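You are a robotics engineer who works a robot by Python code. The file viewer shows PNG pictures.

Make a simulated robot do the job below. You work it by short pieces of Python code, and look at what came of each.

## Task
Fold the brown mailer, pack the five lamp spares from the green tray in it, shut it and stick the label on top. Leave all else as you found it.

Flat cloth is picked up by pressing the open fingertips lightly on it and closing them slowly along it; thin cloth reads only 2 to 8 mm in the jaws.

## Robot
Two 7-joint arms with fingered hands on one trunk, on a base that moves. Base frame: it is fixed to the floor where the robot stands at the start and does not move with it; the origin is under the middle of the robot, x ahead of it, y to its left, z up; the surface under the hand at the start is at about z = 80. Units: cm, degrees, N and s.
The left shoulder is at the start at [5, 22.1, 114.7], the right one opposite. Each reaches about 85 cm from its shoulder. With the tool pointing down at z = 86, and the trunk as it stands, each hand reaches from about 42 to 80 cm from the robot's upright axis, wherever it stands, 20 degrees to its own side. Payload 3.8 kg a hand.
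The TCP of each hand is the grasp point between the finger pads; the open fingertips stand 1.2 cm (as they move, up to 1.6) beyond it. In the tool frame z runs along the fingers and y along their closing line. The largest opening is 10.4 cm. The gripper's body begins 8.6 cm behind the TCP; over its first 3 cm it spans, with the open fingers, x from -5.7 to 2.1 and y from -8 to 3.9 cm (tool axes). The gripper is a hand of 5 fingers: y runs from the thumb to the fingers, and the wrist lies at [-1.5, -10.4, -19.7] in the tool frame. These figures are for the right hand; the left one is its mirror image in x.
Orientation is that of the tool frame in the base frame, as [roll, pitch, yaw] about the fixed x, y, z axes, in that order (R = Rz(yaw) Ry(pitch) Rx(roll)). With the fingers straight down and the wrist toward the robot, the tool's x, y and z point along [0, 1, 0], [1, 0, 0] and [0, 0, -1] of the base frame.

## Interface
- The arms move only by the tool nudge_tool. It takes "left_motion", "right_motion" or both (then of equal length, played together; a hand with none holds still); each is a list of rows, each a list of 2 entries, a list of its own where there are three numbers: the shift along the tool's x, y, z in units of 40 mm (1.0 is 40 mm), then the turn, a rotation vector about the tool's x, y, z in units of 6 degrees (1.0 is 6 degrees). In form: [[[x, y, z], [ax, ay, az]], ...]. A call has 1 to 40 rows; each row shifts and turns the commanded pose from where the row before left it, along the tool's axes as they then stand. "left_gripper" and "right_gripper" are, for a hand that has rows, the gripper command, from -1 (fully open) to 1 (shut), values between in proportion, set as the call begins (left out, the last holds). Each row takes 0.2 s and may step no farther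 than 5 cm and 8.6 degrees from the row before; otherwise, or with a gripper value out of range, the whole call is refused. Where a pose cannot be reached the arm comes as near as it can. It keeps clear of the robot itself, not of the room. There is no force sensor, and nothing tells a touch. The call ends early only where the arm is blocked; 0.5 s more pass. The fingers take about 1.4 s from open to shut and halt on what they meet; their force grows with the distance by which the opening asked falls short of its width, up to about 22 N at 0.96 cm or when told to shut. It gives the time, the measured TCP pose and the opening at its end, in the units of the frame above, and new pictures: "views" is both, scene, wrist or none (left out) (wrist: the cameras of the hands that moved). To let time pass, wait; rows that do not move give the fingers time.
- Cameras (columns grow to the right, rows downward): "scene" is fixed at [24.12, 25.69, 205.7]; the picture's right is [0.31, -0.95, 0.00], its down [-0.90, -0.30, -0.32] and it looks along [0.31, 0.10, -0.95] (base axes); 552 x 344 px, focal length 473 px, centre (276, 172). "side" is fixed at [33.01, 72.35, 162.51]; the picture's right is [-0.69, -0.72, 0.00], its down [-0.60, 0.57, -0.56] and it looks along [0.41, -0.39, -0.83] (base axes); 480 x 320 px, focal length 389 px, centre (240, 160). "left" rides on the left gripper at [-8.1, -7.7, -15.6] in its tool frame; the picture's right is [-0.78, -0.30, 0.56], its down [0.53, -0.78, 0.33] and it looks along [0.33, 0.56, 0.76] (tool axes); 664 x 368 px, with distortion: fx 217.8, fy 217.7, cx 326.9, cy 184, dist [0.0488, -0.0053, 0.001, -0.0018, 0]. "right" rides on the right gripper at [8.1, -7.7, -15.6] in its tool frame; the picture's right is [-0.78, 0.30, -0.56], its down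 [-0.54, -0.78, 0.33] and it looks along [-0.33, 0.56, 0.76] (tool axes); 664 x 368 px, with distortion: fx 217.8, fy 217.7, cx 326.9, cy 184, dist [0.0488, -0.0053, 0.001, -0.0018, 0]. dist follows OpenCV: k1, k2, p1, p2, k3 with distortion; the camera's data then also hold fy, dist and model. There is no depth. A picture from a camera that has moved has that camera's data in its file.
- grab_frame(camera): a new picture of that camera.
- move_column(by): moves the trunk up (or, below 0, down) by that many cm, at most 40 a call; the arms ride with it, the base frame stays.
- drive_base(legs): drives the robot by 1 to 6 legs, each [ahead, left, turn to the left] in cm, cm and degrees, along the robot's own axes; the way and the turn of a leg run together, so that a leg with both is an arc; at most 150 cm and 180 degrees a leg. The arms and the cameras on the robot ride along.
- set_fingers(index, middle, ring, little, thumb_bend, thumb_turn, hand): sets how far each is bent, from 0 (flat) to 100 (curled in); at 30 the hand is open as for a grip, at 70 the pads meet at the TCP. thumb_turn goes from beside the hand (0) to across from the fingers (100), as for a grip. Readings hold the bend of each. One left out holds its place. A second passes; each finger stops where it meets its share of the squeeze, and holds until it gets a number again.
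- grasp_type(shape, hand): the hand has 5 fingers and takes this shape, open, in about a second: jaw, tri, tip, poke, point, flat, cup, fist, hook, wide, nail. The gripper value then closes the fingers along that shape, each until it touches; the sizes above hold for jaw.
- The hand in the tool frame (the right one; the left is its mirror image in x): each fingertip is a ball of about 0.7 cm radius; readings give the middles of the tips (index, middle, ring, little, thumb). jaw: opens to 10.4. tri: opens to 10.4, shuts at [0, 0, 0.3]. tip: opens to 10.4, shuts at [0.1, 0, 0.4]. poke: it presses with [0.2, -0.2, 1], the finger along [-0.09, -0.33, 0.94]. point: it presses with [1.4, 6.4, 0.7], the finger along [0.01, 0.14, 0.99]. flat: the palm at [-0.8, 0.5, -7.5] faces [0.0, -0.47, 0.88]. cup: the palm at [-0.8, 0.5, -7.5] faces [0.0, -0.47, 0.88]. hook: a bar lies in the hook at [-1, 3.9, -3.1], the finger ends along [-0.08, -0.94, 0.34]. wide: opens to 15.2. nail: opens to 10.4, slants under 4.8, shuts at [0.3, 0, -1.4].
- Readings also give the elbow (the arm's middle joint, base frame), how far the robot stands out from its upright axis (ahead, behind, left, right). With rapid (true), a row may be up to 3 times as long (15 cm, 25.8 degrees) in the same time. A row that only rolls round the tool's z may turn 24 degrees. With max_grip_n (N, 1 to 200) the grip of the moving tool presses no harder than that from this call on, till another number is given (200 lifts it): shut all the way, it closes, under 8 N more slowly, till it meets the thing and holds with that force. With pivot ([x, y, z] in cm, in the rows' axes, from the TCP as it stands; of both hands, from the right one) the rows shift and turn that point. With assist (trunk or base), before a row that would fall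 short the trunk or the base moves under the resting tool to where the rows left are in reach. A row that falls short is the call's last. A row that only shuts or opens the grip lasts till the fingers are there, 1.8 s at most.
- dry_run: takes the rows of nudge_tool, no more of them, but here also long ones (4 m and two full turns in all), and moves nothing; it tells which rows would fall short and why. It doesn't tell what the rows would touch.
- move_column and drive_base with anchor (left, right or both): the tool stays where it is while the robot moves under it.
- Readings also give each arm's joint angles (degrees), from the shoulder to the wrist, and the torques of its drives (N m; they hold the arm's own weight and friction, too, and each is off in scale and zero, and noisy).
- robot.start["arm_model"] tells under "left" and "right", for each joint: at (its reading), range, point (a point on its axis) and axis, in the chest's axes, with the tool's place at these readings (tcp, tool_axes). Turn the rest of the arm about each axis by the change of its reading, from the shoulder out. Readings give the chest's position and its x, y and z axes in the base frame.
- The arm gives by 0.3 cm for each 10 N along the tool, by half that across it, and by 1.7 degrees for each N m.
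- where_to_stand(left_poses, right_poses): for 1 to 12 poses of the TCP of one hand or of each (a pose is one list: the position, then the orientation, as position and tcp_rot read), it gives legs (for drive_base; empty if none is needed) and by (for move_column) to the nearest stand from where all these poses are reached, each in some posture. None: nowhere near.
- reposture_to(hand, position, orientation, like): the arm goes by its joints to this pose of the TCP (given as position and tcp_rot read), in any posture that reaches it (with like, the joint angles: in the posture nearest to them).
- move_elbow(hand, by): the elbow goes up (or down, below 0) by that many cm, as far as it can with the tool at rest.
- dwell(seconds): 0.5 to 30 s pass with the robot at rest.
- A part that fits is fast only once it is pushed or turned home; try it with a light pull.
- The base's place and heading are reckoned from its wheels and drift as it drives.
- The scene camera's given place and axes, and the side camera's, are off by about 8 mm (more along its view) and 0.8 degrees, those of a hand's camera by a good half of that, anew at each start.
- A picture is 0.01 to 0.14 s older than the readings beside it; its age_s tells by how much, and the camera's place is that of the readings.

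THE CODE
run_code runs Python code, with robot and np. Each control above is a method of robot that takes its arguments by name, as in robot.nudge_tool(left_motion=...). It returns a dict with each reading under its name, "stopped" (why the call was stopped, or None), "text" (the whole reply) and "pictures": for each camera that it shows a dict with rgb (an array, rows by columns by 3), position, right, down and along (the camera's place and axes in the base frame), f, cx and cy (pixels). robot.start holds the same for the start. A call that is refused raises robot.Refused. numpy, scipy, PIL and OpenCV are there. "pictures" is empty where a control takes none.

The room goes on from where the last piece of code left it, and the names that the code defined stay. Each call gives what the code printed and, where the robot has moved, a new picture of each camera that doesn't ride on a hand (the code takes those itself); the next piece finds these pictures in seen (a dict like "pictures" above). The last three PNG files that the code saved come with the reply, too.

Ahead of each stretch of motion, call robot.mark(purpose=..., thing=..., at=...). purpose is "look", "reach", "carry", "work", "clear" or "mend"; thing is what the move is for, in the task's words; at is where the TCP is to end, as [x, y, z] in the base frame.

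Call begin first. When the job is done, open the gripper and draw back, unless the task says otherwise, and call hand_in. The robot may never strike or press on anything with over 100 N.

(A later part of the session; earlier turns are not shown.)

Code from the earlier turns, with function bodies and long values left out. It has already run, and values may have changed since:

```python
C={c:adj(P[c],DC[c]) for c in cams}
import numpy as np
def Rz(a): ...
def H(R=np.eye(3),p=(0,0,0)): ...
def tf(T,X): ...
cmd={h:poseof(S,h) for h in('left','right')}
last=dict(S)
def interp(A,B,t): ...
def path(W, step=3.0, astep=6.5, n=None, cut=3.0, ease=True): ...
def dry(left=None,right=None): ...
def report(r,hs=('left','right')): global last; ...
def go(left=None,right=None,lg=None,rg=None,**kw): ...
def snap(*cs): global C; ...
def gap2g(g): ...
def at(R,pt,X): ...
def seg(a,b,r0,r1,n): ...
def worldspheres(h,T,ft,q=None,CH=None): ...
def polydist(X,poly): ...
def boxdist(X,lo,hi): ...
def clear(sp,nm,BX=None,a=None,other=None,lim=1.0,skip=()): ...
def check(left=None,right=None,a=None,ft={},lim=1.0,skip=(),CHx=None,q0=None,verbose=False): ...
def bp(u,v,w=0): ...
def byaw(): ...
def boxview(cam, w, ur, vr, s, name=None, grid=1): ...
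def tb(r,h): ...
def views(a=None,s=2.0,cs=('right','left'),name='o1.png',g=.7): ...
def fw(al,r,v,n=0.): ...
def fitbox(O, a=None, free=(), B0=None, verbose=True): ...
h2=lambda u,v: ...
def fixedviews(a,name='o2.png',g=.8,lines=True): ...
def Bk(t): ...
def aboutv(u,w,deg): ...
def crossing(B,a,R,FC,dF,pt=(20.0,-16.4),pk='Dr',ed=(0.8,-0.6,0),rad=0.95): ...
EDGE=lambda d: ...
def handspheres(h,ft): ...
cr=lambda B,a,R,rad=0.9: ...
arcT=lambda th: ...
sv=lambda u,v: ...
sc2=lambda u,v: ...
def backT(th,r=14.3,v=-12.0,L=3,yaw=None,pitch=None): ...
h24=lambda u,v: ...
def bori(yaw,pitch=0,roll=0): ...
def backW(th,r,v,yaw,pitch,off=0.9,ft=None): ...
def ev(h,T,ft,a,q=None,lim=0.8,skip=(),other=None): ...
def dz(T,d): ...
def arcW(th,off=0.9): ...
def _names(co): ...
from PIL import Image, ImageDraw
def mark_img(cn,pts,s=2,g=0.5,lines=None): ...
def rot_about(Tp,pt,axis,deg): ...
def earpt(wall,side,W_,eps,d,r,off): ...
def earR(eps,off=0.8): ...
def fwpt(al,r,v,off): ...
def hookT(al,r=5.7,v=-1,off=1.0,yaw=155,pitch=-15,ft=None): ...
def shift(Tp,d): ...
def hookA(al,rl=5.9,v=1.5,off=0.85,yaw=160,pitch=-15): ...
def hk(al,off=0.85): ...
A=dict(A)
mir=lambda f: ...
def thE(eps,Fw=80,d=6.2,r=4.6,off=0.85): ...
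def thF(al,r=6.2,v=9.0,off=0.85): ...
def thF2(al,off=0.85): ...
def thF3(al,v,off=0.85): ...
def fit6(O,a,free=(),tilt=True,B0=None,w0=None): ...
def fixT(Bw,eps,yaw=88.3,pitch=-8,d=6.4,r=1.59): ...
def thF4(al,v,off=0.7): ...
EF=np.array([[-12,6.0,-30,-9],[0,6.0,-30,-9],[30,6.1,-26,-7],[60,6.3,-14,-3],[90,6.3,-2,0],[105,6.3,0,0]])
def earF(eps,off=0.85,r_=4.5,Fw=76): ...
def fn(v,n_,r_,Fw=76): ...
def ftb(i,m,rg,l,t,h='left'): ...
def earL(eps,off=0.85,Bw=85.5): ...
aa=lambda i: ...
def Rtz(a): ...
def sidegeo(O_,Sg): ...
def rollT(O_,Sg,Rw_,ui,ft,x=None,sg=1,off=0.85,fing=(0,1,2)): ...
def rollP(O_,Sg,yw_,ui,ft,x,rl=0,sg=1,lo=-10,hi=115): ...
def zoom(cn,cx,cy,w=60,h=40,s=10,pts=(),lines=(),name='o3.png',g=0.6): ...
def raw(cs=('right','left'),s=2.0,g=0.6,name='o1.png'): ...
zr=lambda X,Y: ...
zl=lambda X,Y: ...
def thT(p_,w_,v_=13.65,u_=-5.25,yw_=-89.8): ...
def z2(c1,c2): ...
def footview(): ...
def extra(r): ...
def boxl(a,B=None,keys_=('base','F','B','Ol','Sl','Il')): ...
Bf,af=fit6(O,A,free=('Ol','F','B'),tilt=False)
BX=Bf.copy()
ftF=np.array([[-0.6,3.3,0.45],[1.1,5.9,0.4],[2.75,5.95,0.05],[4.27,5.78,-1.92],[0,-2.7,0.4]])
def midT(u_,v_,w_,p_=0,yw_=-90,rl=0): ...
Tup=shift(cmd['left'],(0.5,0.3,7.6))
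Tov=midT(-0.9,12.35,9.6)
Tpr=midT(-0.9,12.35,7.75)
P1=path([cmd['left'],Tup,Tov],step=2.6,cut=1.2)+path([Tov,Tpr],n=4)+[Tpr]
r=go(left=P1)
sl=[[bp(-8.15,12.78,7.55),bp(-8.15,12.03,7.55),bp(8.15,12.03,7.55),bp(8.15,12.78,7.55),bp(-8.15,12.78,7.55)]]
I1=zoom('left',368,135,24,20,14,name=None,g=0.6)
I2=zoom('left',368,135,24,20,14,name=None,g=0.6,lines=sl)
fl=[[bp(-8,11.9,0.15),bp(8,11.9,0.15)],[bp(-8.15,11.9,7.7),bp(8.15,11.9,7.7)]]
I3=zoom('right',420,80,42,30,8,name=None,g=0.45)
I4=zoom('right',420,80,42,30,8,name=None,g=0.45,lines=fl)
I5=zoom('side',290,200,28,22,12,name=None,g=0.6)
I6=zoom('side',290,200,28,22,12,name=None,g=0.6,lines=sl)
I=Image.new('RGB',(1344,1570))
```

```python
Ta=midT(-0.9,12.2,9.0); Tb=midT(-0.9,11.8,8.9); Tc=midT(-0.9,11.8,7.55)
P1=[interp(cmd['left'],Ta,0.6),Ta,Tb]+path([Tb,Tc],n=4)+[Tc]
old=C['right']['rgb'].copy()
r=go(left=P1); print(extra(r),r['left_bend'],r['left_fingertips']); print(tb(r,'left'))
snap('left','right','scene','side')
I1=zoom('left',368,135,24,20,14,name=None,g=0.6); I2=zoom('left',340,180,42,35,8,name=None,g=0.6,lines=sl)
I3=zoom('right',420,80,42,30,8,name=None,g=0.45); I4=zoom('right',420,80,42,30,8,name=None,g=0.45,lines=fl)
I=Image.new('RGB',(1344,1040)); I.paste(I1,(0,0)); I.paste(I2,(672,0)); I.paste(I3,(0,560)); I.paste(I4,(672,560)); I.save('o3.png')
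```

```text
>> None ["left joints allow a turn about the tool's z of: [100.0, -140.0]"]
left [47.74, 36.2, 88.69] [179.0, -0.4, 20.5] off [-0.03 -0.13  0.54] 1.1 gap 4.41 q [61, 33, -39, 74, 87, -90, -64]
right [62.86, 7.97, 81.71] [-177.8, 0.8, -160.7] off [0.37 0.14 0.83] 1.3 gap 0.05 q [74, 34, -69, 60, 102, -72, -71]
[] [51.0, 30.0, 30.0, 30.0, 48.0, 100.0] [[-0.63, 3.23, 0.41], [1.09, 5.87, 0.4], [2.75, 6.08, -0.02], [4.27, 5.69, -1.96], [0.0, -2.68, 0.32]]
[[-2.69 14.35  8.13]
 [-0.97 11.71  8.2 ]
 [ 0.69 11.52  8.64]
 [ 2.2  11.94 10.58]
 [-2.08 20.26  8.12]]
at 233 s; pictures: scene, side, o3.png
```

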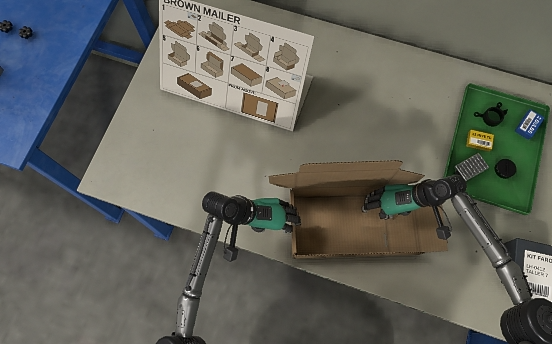

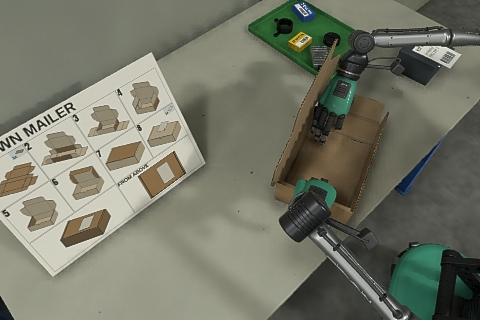

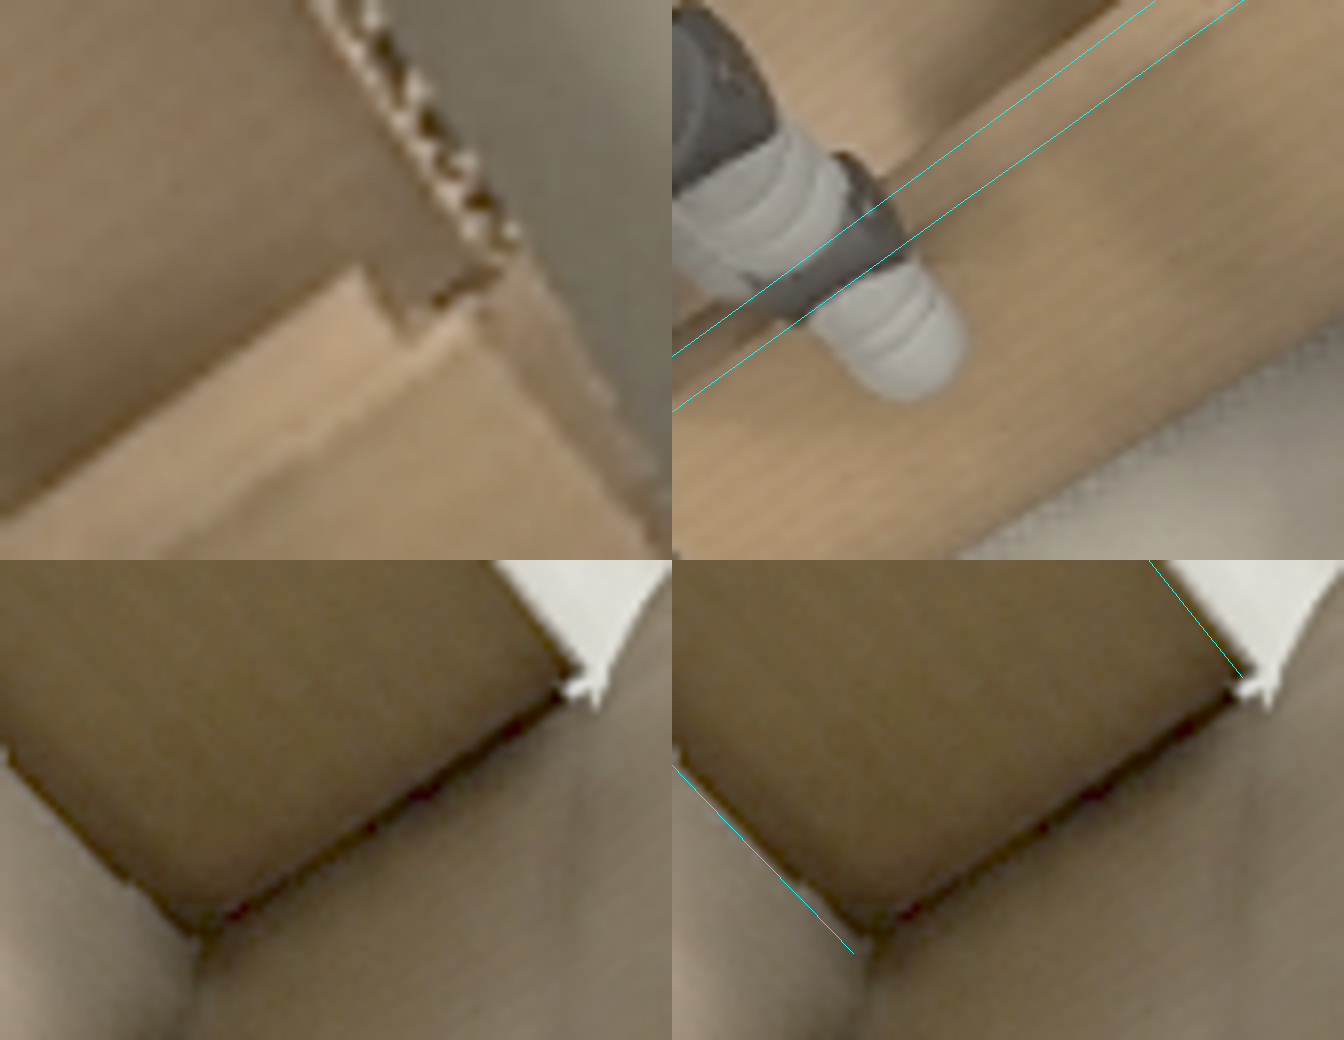

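```python
ftF=np.array([[-0.63,3.23,0.41],[1.09,5.87,0.4],[2.75,6.0,0.0],[4.27,5.69,-1.96],[0,-2.68,0.32]])
Tfx=midT(-3.6,6.0,0.3,-5)
print(np.round(tf(np.linalg.inv(BX),tf(Tfx,ftF)),2),tf(np.linalg.inv(BX),Tfx[:3,3]))
P1=path([cmd['left'],midT(-0.9,11.7,9.8),midT(-2.5,6.3,9.6,-2),midT(-3.6,6.0,2.0,-5)],step=2.6,cut=1.0)+path([midT(-3.6,6.0,2.0,-5),Tfx],n=3)
check(left=P1[1:-2],a=A,ft={'left':ftF},lim=0.6)
robot.mark(purpose='reach',thing='left wall and floor of the brown mailer, to hold it',at=Tfx[:3,3].round(1).tolist())
r=go(left=P1); print(tb(r,'left'))
r=robot.set_fingers(hand='left',index=85,thumb_bend=74); report(r); print(r['left_bend'],r['left_fingertips']); print(tb(r,'left'))
```

```text
[[-5.32  8.63  0.52]
 [-3.6   6.    0.3 ]
 [-1.94  5.84  0.69]
 [-0.42  5.97  2.67]
 [-4.69 14.51  1.12]] [-4.69 11.81  1.21]
rows 8 ik err {'left': np.float64(0.0), 'right': np.float64(0.0)} end q {'left': [58, 31, -49, 80, 81, -82, -57], 'right': [73, 33, -68, 59, 100, -73, -72]}
  r base/middle_tip -0.70@0; r table/middle_tip -0.57@0; r Br/index -0.51@7; r base/ring_tip -0.46@7; r Or/thumb_tip -0.45@7; r Dr/palm -0.35@7; r table/ring_tip -0.33@7; r table/thumb_tip -0.32@7; r Br/palm -0.05@7; r Br/little 0.09@7; r Or/index_tip 0.30@7; r Br/index_tip 0.33@7; r Or/thumb 0.35@0; r base/middle 0.41@7; r table/index_tip 0.43@7; r table/thumb 0.48@0; r base/ring 0.52@0; r Dr/flange 0.53@0; r table/middle 0.54@7
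>> None ["left joints allow a turn about the tool's z of: [110.0, -170.0]"]
left [47.12, 29.72, 81.79] [-176.0, -0.4, 20.6] off [-0.17 -0.16  0.38] 1.1 gap 4.41 q [56, 30, -46, 81, 79, -82, -58]
right [62.86, 7.97, 81.71] [-177.8, 0.8, -160.7] off [0.37 0.14 0.83] 1.3 gap 0.05 q [74, 34, -69, 60, 102, -72, -71]
[[-5.52  8.53  0.95]
 [-3.86  6.02  0.84]
 [-2.13  5.67  1.21]
 [-0.62  5.93  3.18]
 [-4.92 14.42  1.46]]
left [46.95, 29.93, 81.9] [-175.7, -0.2, 20.6] off [-0.34  0.05  0.49] 0.8 gap 0.5 q [56, 30, -46, 81, 79, -82, -58]
right [62.78, 7.95, 81.54] [-177.8, 0.8, -160.8] off [0.29 0.12 0.66] 1.4 gap 0.07 q [74, 34, -69, 60, 102, -72, -71]
[71.0, 28.0, 30.0, 30.0, 73.0, 100.0] [[-0.56, 1.06, -0.08], [1.18, 6.28, 0.38], [2.75, 6.08, -0.02], [4.27, 5.69, -1.96], [0.02, -0.89, 0.3]]
[[-5.55 10.92  1.7 ]
 [-3.78  5.76  0.85]
 [-2.22  5.93  1.27]
 [-0.7   6.18  3.24]
 [-4.98 12.89  1.47]]
at 237 s; pictures: scene, side
```

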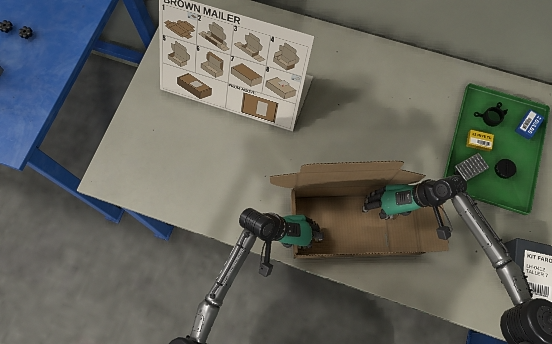

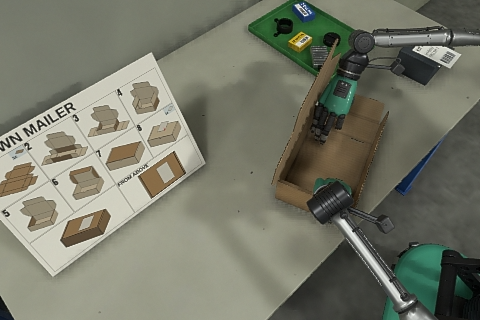

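```python
robot.mark(purpose='clear',thing='back-right ear of the brown mailer',at=[62.5,7.5,82.5])
r=robot.set_fingers(hand='right',index=30,thumb_bend=67); report(r); print(r['right_bend'],r['right_fingertips']); print(tb(r,'right'))
snap('left','right','scene','side'); views(A); fixedviews(A)
```

```text
left [47.11, 29.81, 81.84] [-175.7, -0.5, 20.5] off [-0.18 -0.07  0.43] 0.9 gap 0.51 q [56, 30, -46, 81, 79, -82, -58]
right [62.73, 7.84, 81.52] [-177.8, 0.6, -160.8] off [0.24 0.01 0.64] 1.3 gap 3.23 q [74, 34, -69, 60, 102, -72, -71]
[61.0, 28.0, 30.0, 31.0, 39.0, 100.0] [[0.95, 1.77, 0.43], [-1.22, 6.14, 0.3], [-2.7, 5.93, 0.05], [-4.27, 5.78, -1.92], [-0.38, -2.66, 0.49]]
[[  1.21 -12.44   0.81]
 [  3.47  -8.12   0.8 ]
 [  4.94  -8.35   1.07]
 [  6.49  -8.45   3.06]
 [  2.45 -16.9    0.94]]
at 238 s; pictures: scene, side, o1.png, o2.png
```

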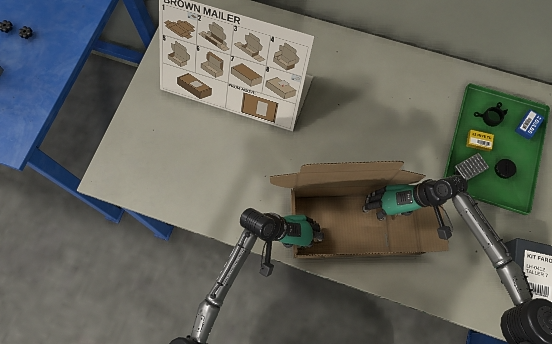

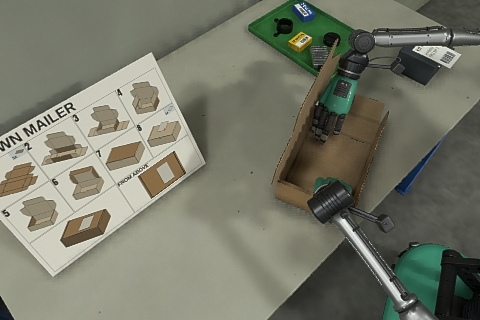

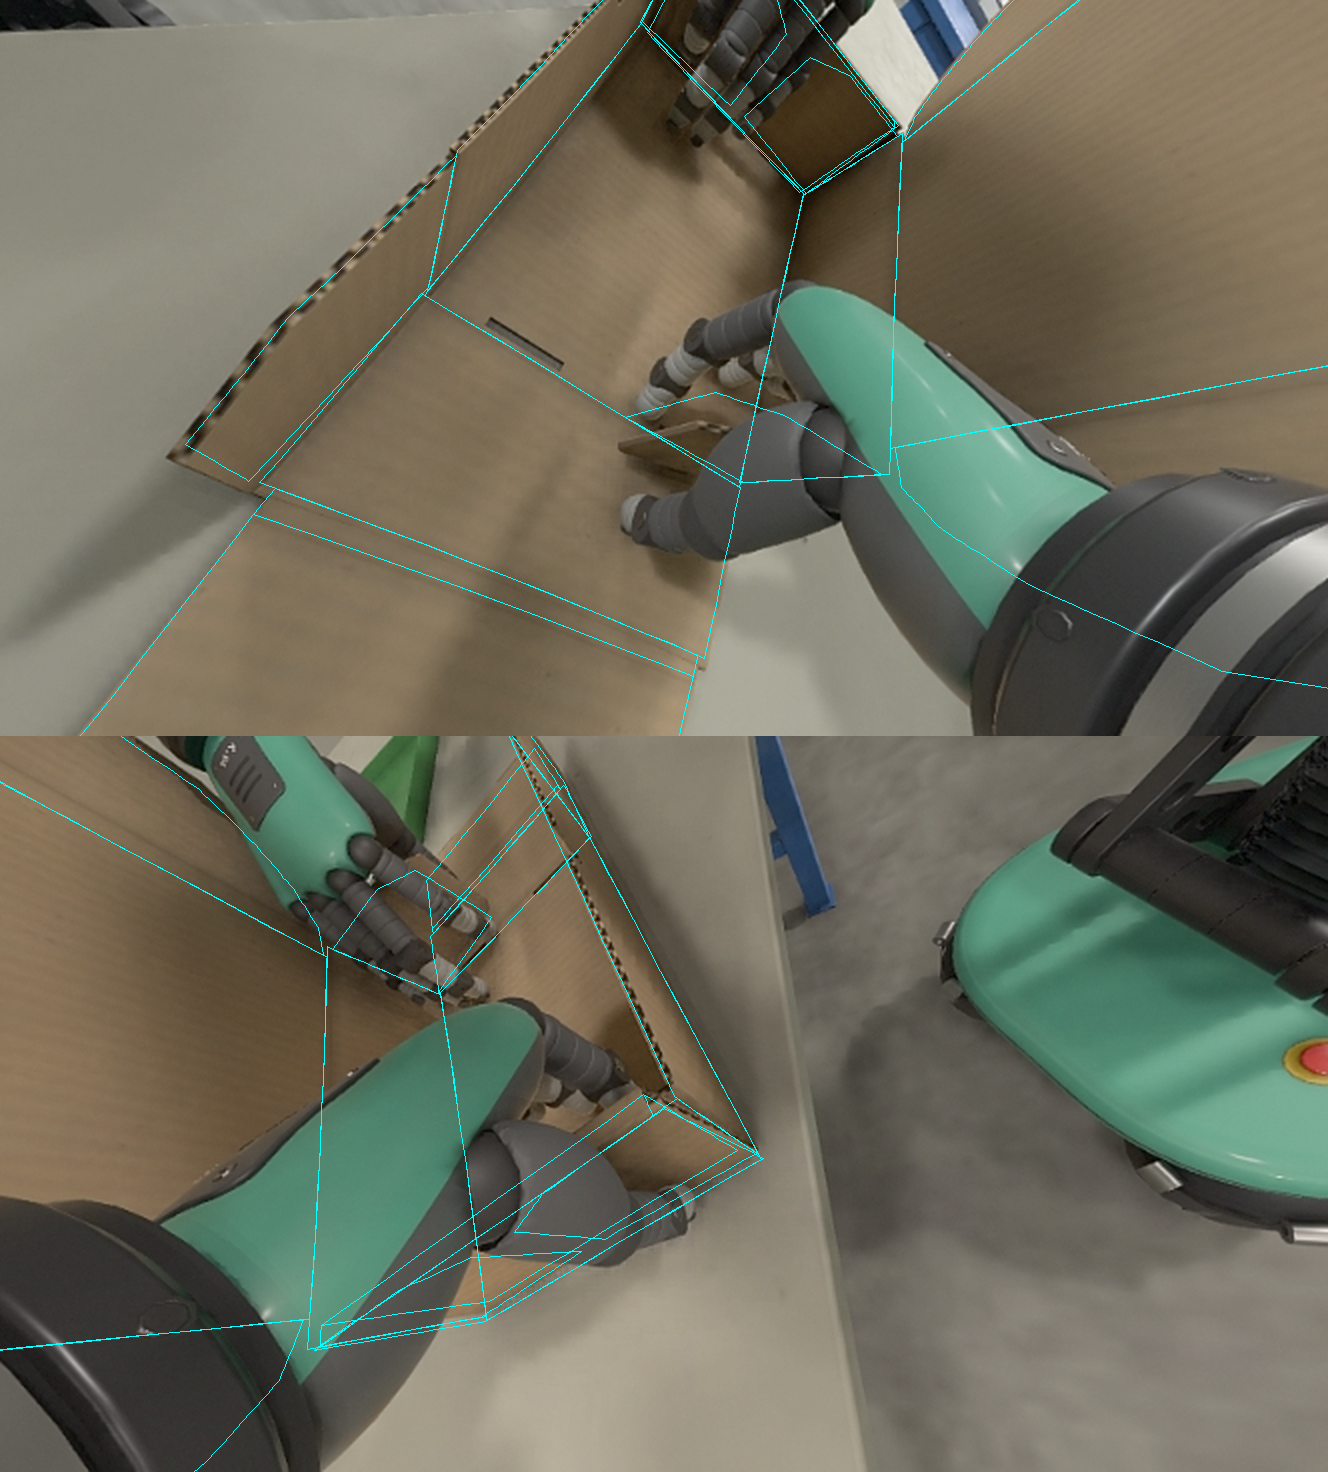

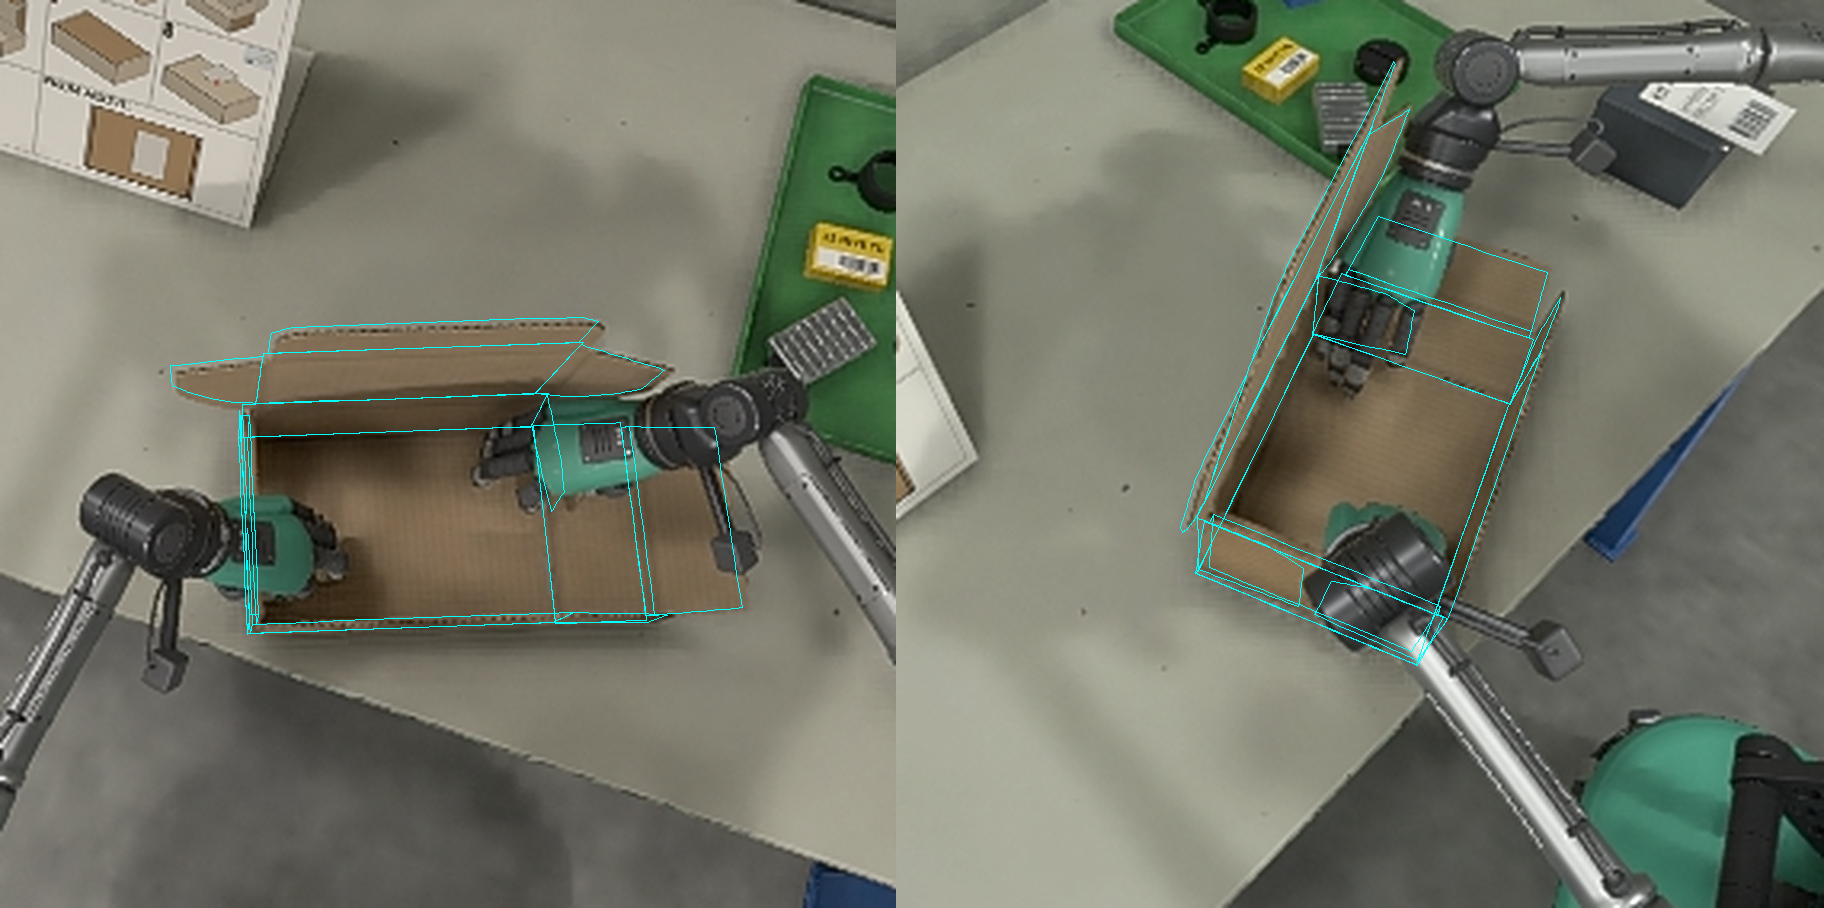

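```python
BX=BX@H(Rz(-0.25),(0.03,-0.22,0)); uax=BX[:3,0]; A.update(Br=77,B=86,F=86.3)
ftER=np.array([[0.6,5.9,0.3],[-1.1,5.9,0.4],[-2.75,5.95,0.03],[-4.3,5.7,-1.9],[0.05,-1.2,0.35]])
def earFR(eps,off=0.85,r_=4.6,Fw=86.3):
    d,yw_,pt_=[np.interp(eps,EF[:,0],EF[:,i]) for i in (1,2,3)]
    return at(bori(-yw_,pt_),ftER[0],bp(*earpt('F','r',Fw,eps,d,r_,off)))
T0=cmd['right']; Tpre=shift(earFR(-12),(-0.5,0,0))
WR=[T0,shift(T0,(-0.6,0,2.5)),shift(T0,(-3.5,0,8.6)),at(bori(58,-6),ftER[0],bp(-8,-14.5,10.0)),at(bori(34,-9),ftER[0],bp(-12,-18.2,8.5)),Tpre]
P1=path(WR,step=2.6,cut=1.5)
check(right=P1[1:],a=A,ft={'right':ftER},lim=0.9)
WswR=[earFR(e) for e in (-12,0,15,30,45,60,75,90)]+[at(bori(0,2),ftER[0],bp(*fn(-v,6.05,4.4,86.3))) for v in (11.5,8.5)]
q=None
for Tq,e in zip(WswR,(-2,0,15,30,45,60,75,90,107,128)):
    print(e,np.round(tf(np.linalg.inv(BX),tf(Tq,ftER[[0,4]])),1).tolist(),end=' '); q=ev('right',Tq,ftER,dict(A,Fr=e),q,lim=0.9)
print(dry(right=P1[::2]+WswR))
```

```text
rows 15 ik err {'left': np.float64(0.0), 'right': np.float64(0.0)} end q {'left': [59, 31, -51, 79, 81, -80, -58], 'right': [66, 81, -72, 130, 67, -57, 24]}
  l base/middle_tip -0.43@14; r Dr/palm -0.38@0; l Ol/thumb_tip -0.34@14; l table/middle_tip -0.30@14; r Fr/ring -0.15@14; l Fl/thumb_tip -0.11@14; l base/ring_tip -0.08@0; l Ol/thumb -0.04@14; l Sl/thumb -0.04@14; l Il/index_tip 0.01@0; r Br/thumb_tip 0.03@0; l table/ring_tip 0.05@0; r Fr/ring_tip 0.10@13; l base/thumb_tip 0.18@14; l table/thumb_tip 0.20@0; l Fl/thumb 0.21@14; r Fr/middle 0.22@14; l Il/thumb_tip 0.41@14; r Br/thumb 0.47@0; l Fl/index_tip 0.53@0; l Il/thumb 0.55@0; l base/index_tip 0.56@0; l base/middle 0.64@0; r Dr/flange 0.66@0; l table/index_tip 0.69@0; l Il/index 0.69@0; r Fr/middle_tip 0.72@14; l Ol/index_tip 0.76@0; l table/middle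 0.77@0
-2 [[-10.8, -18.2, 4.5], [-16.6, -22.2, 5.5]]   e0.0 [67, 80, -72, 129, 67, -57, 24] Fr/middle -0.2; Fr/ring -0.2; Fr/ring_tip -0.1; Fr/middle_tip 0.2
0 [[-9.6, -18.6, 4.5], [-15.4, -22.5, 5.6]]   e0.0 [68, 79, -72, 126, 68, -57, 22] Fr/middle_tip -0.8; Fr/middle -0.6; Fr/index -0.1; Fr/index_tip 0.1; Fr/ring_tip 0.6; Fr/ring 0.7
15 [[-8.0, -18.6, 4.6], [-14.0, -22.4, 5.6]]   e0.0 [68, 77, -72, 124, 67, -57, 24] Fr/middle -0.6; Fr/middle_tip -0.3; Fr/index -0.1; Fr/index_tip 0.1; Fr/ring 0.6; Fr/ring_tip 0.7
30 [[-6.4, -18.3, 4.7], [-12.5, -21.8, 5.6]]   e0.0 [68, 75, -72, 122, 65, -58, 27] Fr/middle -0.1; Fr/index -0.1; Fr/index_tip 0.1; Fr/middle_tip 0.2
45 [[-5.0, -17.5, 4.8], [-11.4, -20.5, 5.4]]   e0.0 [67, 72, -72, 122, 58, -59, 37] Fr/index -0.0; Fr/index_tip 0.1; Fr/middle 0.5; Fr/middle_tip 0.8
60 [[-3.7, -16.4, 4.9], [-10.5, -18.7, 5.2]]   e0.0 [67, 68, -72, 123, 51, -62, 47] Fr/index 0.0; Fr/index_tip 0.1
75 [[-2.9, -15.0, 5.0], [-9.8, -16.5, 5.1]]   e0.0 [67, 64, -72, 123, 44, -67, 58] Fr/index -0.0; Fr/index_tip 0.1
90 [[-2.5, -13.4, 5.0], [-9.5, -14.2, 4.9]]   e0.0 [67, 58, -73, 123, 37, -74, 67] Fr/index -0.1; Fr/index_tip 0.1
107 [[-2.7, -11.5, 4.8], [-9.8, -12.0, 4.5]]   e0.0 [66, 54, -74, 123, 32, -77, 72] Fr/index -0.3; Fr/index_tip -0.0; F/thumb_tip 0.3; Fr/thumb_tip 0.4; F/thumb 0.7; Fr/thumb 0.8
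128 [[-2.7, -8.5, 4.8], [-9.8, -9.0, 4.5]]   e0.0 [66, 48, -75, 122, 31, -81, 74] Fr/index -0.4; Fr/index_tip -0.2; F/thumb_tip 0.3; F/thumb 0.7
every row is in reach
right fingertips at the last pose, as now bent (base frame): [[52.6, 10.3, 84.7], [57.4, 9.8, 85.0], [57.6, 8.3, 85.3], [57.9, 6.7, 87.2], [48.8, 7.6, 84.4]]
at 238 s; pictures: scene, side
```

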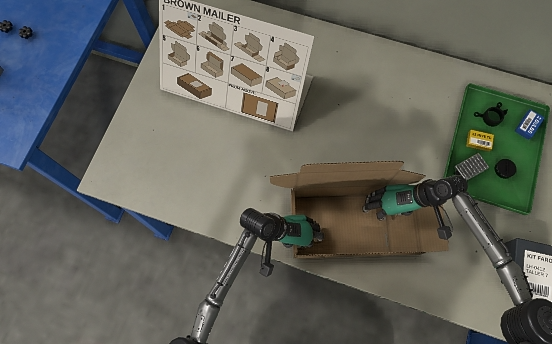

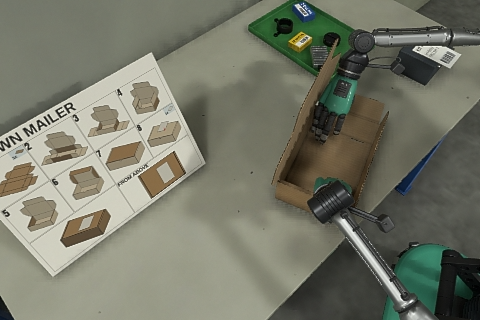

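```python
Tpre=shift(earFR(-12),(-1.4,0,0))
WR=[T0,shift(T0,(-0.6,0,2.5)),shift(T0,(-3.5,0,8.8)),at(bori(58,-6),ftER[0],bp(-8.5,-14.5,10.2)),at(bori(34,-9),ftER[0],bp(-12.8,-18.2,8.5)),Tpre]
P1=path(WR,step=2.8,cut=1.5)
robot.mark(purpose='reach',thing='front-right ear of the brown mailer',at=Tpre[:3,3].round(1).tolist())
r=go(right=P1); print(r['right_bend'],r['right_fingertips']); print(tb(r,'right'))
snap('left','right','scene','side'); views(A); fixedviews(A)
```

```text
>> None ["right joints allow a turn about the tool's z of: [130.0, -200.0]"]
left [47.14, 29.74, 81.92] [-176.1, -0.3, 20.3] off [-0.15 -0.14  0.51] 1.1 gap 0.51 q [56, 30, -46, 81, 79, -82, -58]
right [47.73, -5.81, 85.82] [-171.5, 0.1, 139.9] off [ 0.28  0.11 -0.06] 0.5 gap 6.68 q [64, 83, -70, 132, 66, -56, 25]
[35.0, 29.0, 30.0, 31.0, 62.0, 100.0] [[0.59, 5.31, 0.43], [-1.22, 6.14, 0.3], [-2.7, 5.93, 0.05], [-4.27, 5.78, -1.92], [-0.36, -2.83, 0.46]]
[[-12.42 -18.56   4.41]
 [-10.79 -19.71   4.42]
 [-10.2  -21.08   4.7 ]
 [ -9.3  -22.37   6.67]
 [-18.94 -23.39   5.58]]
at 242 s; pictures: scene, side, o1.png, o2.png
```

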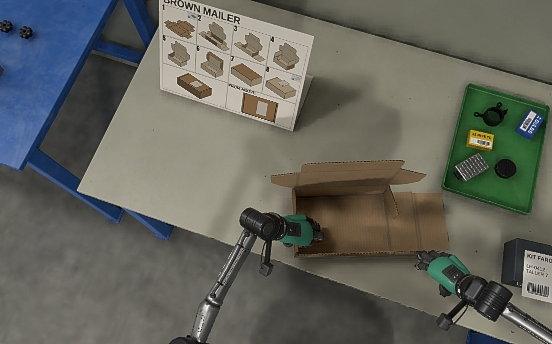

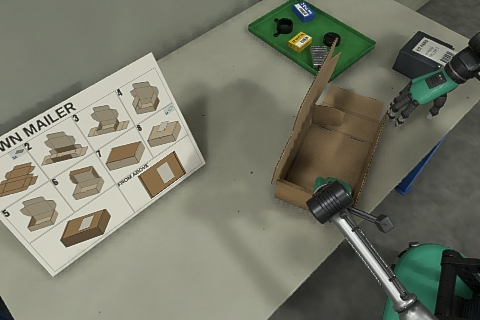

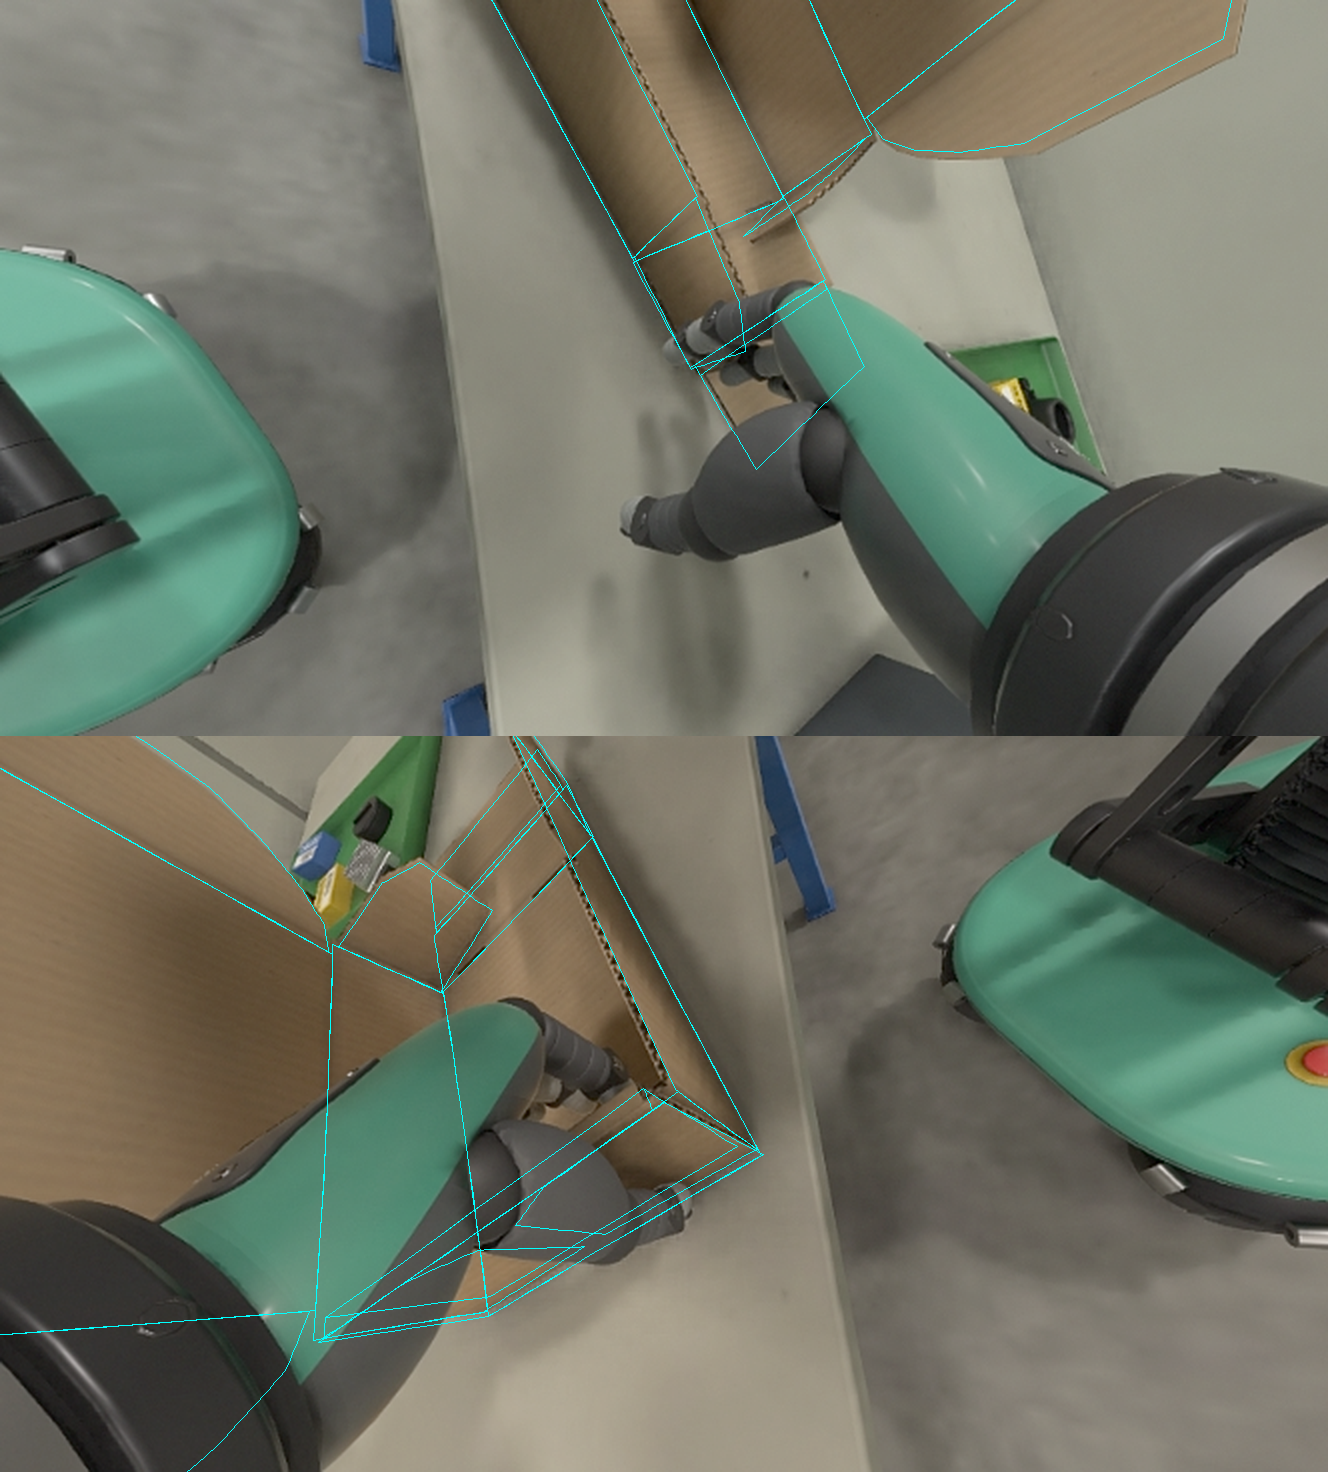

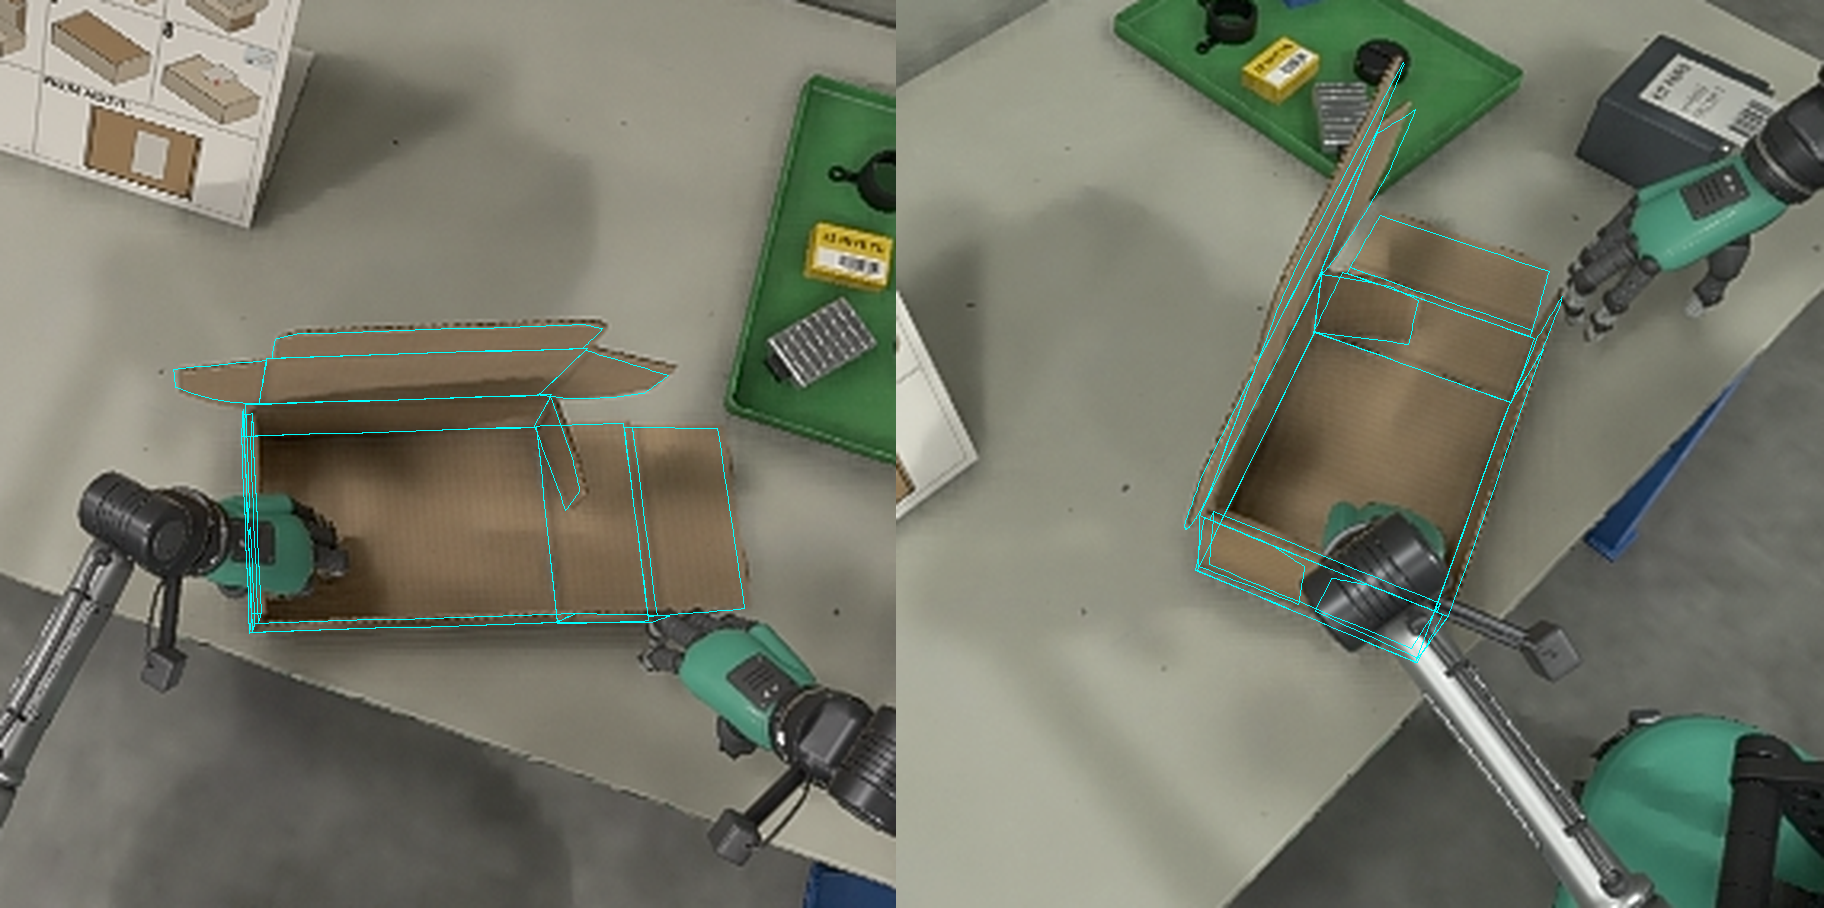

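```python
ftER=np.array(last['right_fingertips'])
def earFR(eps,off=0.85,Fw=86.3):
    d,yw_,pt_=[np.interp(eps,EF[:,0],EF[:,i]) for i in (1,2,3)]
    return at(bori(-yw_,pt_),ftER[0],bp(*earpt('F','r',Fw,eps,d,np.interp(eps,[60,120],[4.5,3.9]),off)))
Wq=[cmd['right']]+[earFR(e) for e in (-12,0,15,30,45,60,75,90,105,120,132,145)]
q=None
for Tq,e in zip(Wq[-5:],(90,105,120,132,143)):
    print(e,np.round(tf(np.linalg.inv(BX),tf(Tq,ftER[[0,4]])),1).tolist(),end=' '); q=ev('right',Tq,ftER,dict(A,Fr=e),q,lim=0.9)
Pq=path(Wq,n=19,cut=0.4); s_=dry(right=Pq); print(s_)
if s_.startswith('every'):
    robot.mark(purpose='work',thing='front-right ear of the brown mailer',at=Wq[-1][:3,3].round(1).tolist())
    r=go(right=Pq); print(r['right_bend'],r['right_fingertips']); print(tb(r,'right'))
    snap('left','right','scene','side'); views(dict(A,Fr=143))
```

```text
90 [[-2.4, -13.4, 4.6], [-10.5, -14.6, 4.6]]   e0.0 [65, 57, -71, 122, 37, -74, 66] Fr/index -0.1; Fr/index_tip 0.1
105 [[-2.4, -11.7, 4.4], [-10.6, -12.7, 4.4]]   e0.0 [65, 53, -72, 121, 35, -77, 69] Fr/index -0.1; Fr/index_tip 0.1
120 [[-2.8, -10.1, 4.3], [-11.0, -11.1, 4.2]]   e0.0 [65, 50, -73, 121, 33, -79, 71] Fr/index -0.1; Fr/index_tip 0.1
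132 [[-3.5, -9.0, 4.2], [-11.6, -9.9, 4.2]]   e0.0 [65, 49, -73, 121, 32, -81, 72] Fr/index -0.1; Fr/index_tip 0.1
143 [[-4.4, -7.9, 4.2], [-12.5, -8.8, 4.1]]   e0.0 [65, 47, -74, 122, 31, -83, 74] Fr/index -0.3; Fr/index_tip -0.2
every row is in reach
right fingertips at the last pose, as now bent (base frame): [[54.7, 11.4, 84.4], [56.2, 10.0, 84.5], [56.4, 8.5, 84.8], [56.7, 6.9, 86.7], [47.4, 7.8, 84.2]]
>> None ["right joints allow a turn about the tool's z of: [100.0, -230.0]"]
left [47.32, 29.68, 81.93] [-176.1, -0.4, 20.6] off [ 0.03 -0.2   0.52] 1.2 gap 0.51 q [56, 30, -46, 81, 79, -82, -58]
right [50.06, 9.23, 84.79] [179.7, -0.3, 109.7] off [ 0.36  0.28 -0.01] 0.6 gap 7.49 q [67, 48, -76, 122, 32, -82, 75]
[28.0, 29.0, 30.0, 31.0, 62.0, 100.0] [[0.53, 6.01, 0.16], [-0.98, 6.21, 0.25], [-2.7, 5.93, 0.05], [-4.27, 5.78, -1.92], [-0.36, -2.83, 0.46]]
[[ -3.26  -7.84   4.46]
 [ -3.07  -9.35   4.37]
 [ -3.36 -11.07   4.56]
 [ -3.53 -12.65   6.52]
 [-12.1   -8.66   4.11]]
at 247 s; pictures: scene, side, o1.png
```

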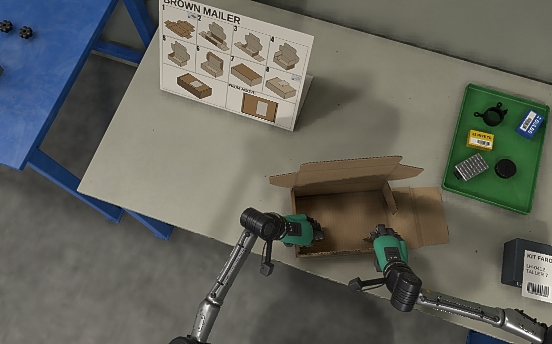

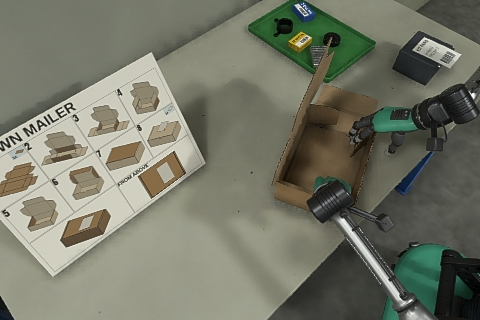

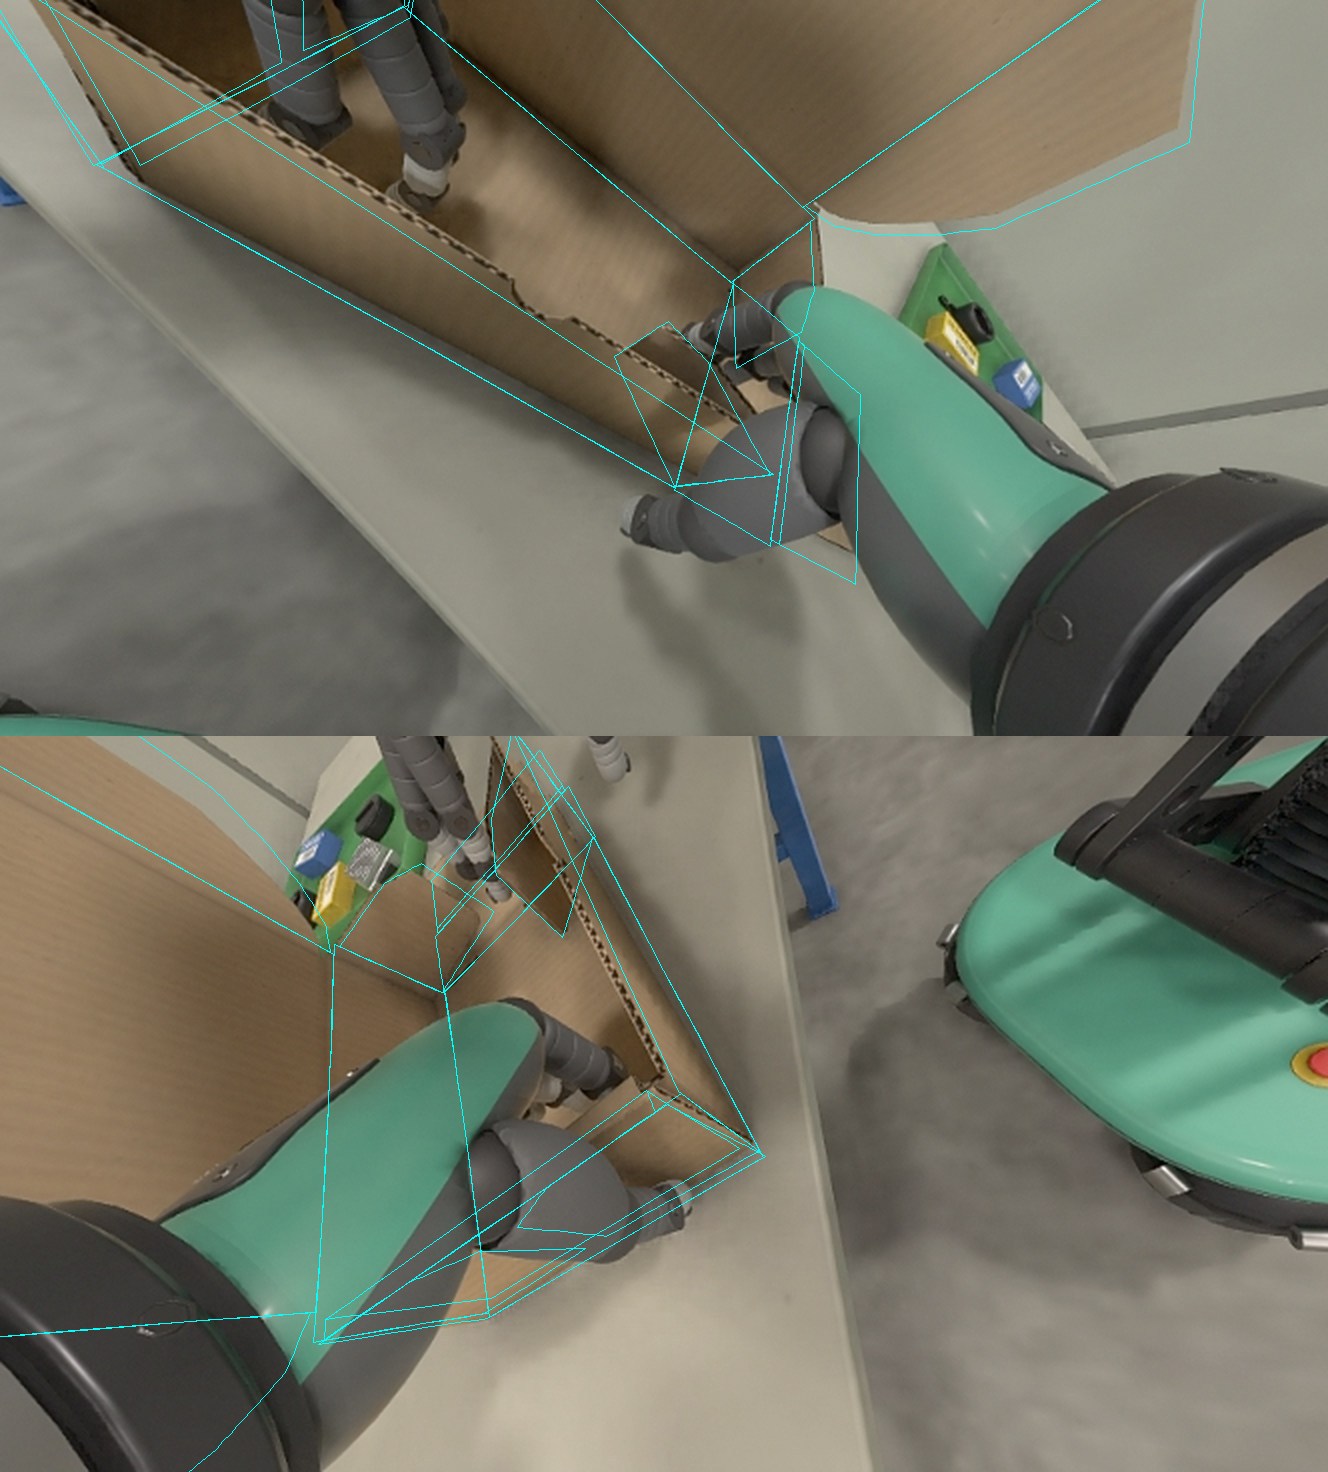

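```python
raw(g=0.55); fixedviews(A,lines=False)
```

```text
at 247 s; pictures: o1.png, o2.png
```

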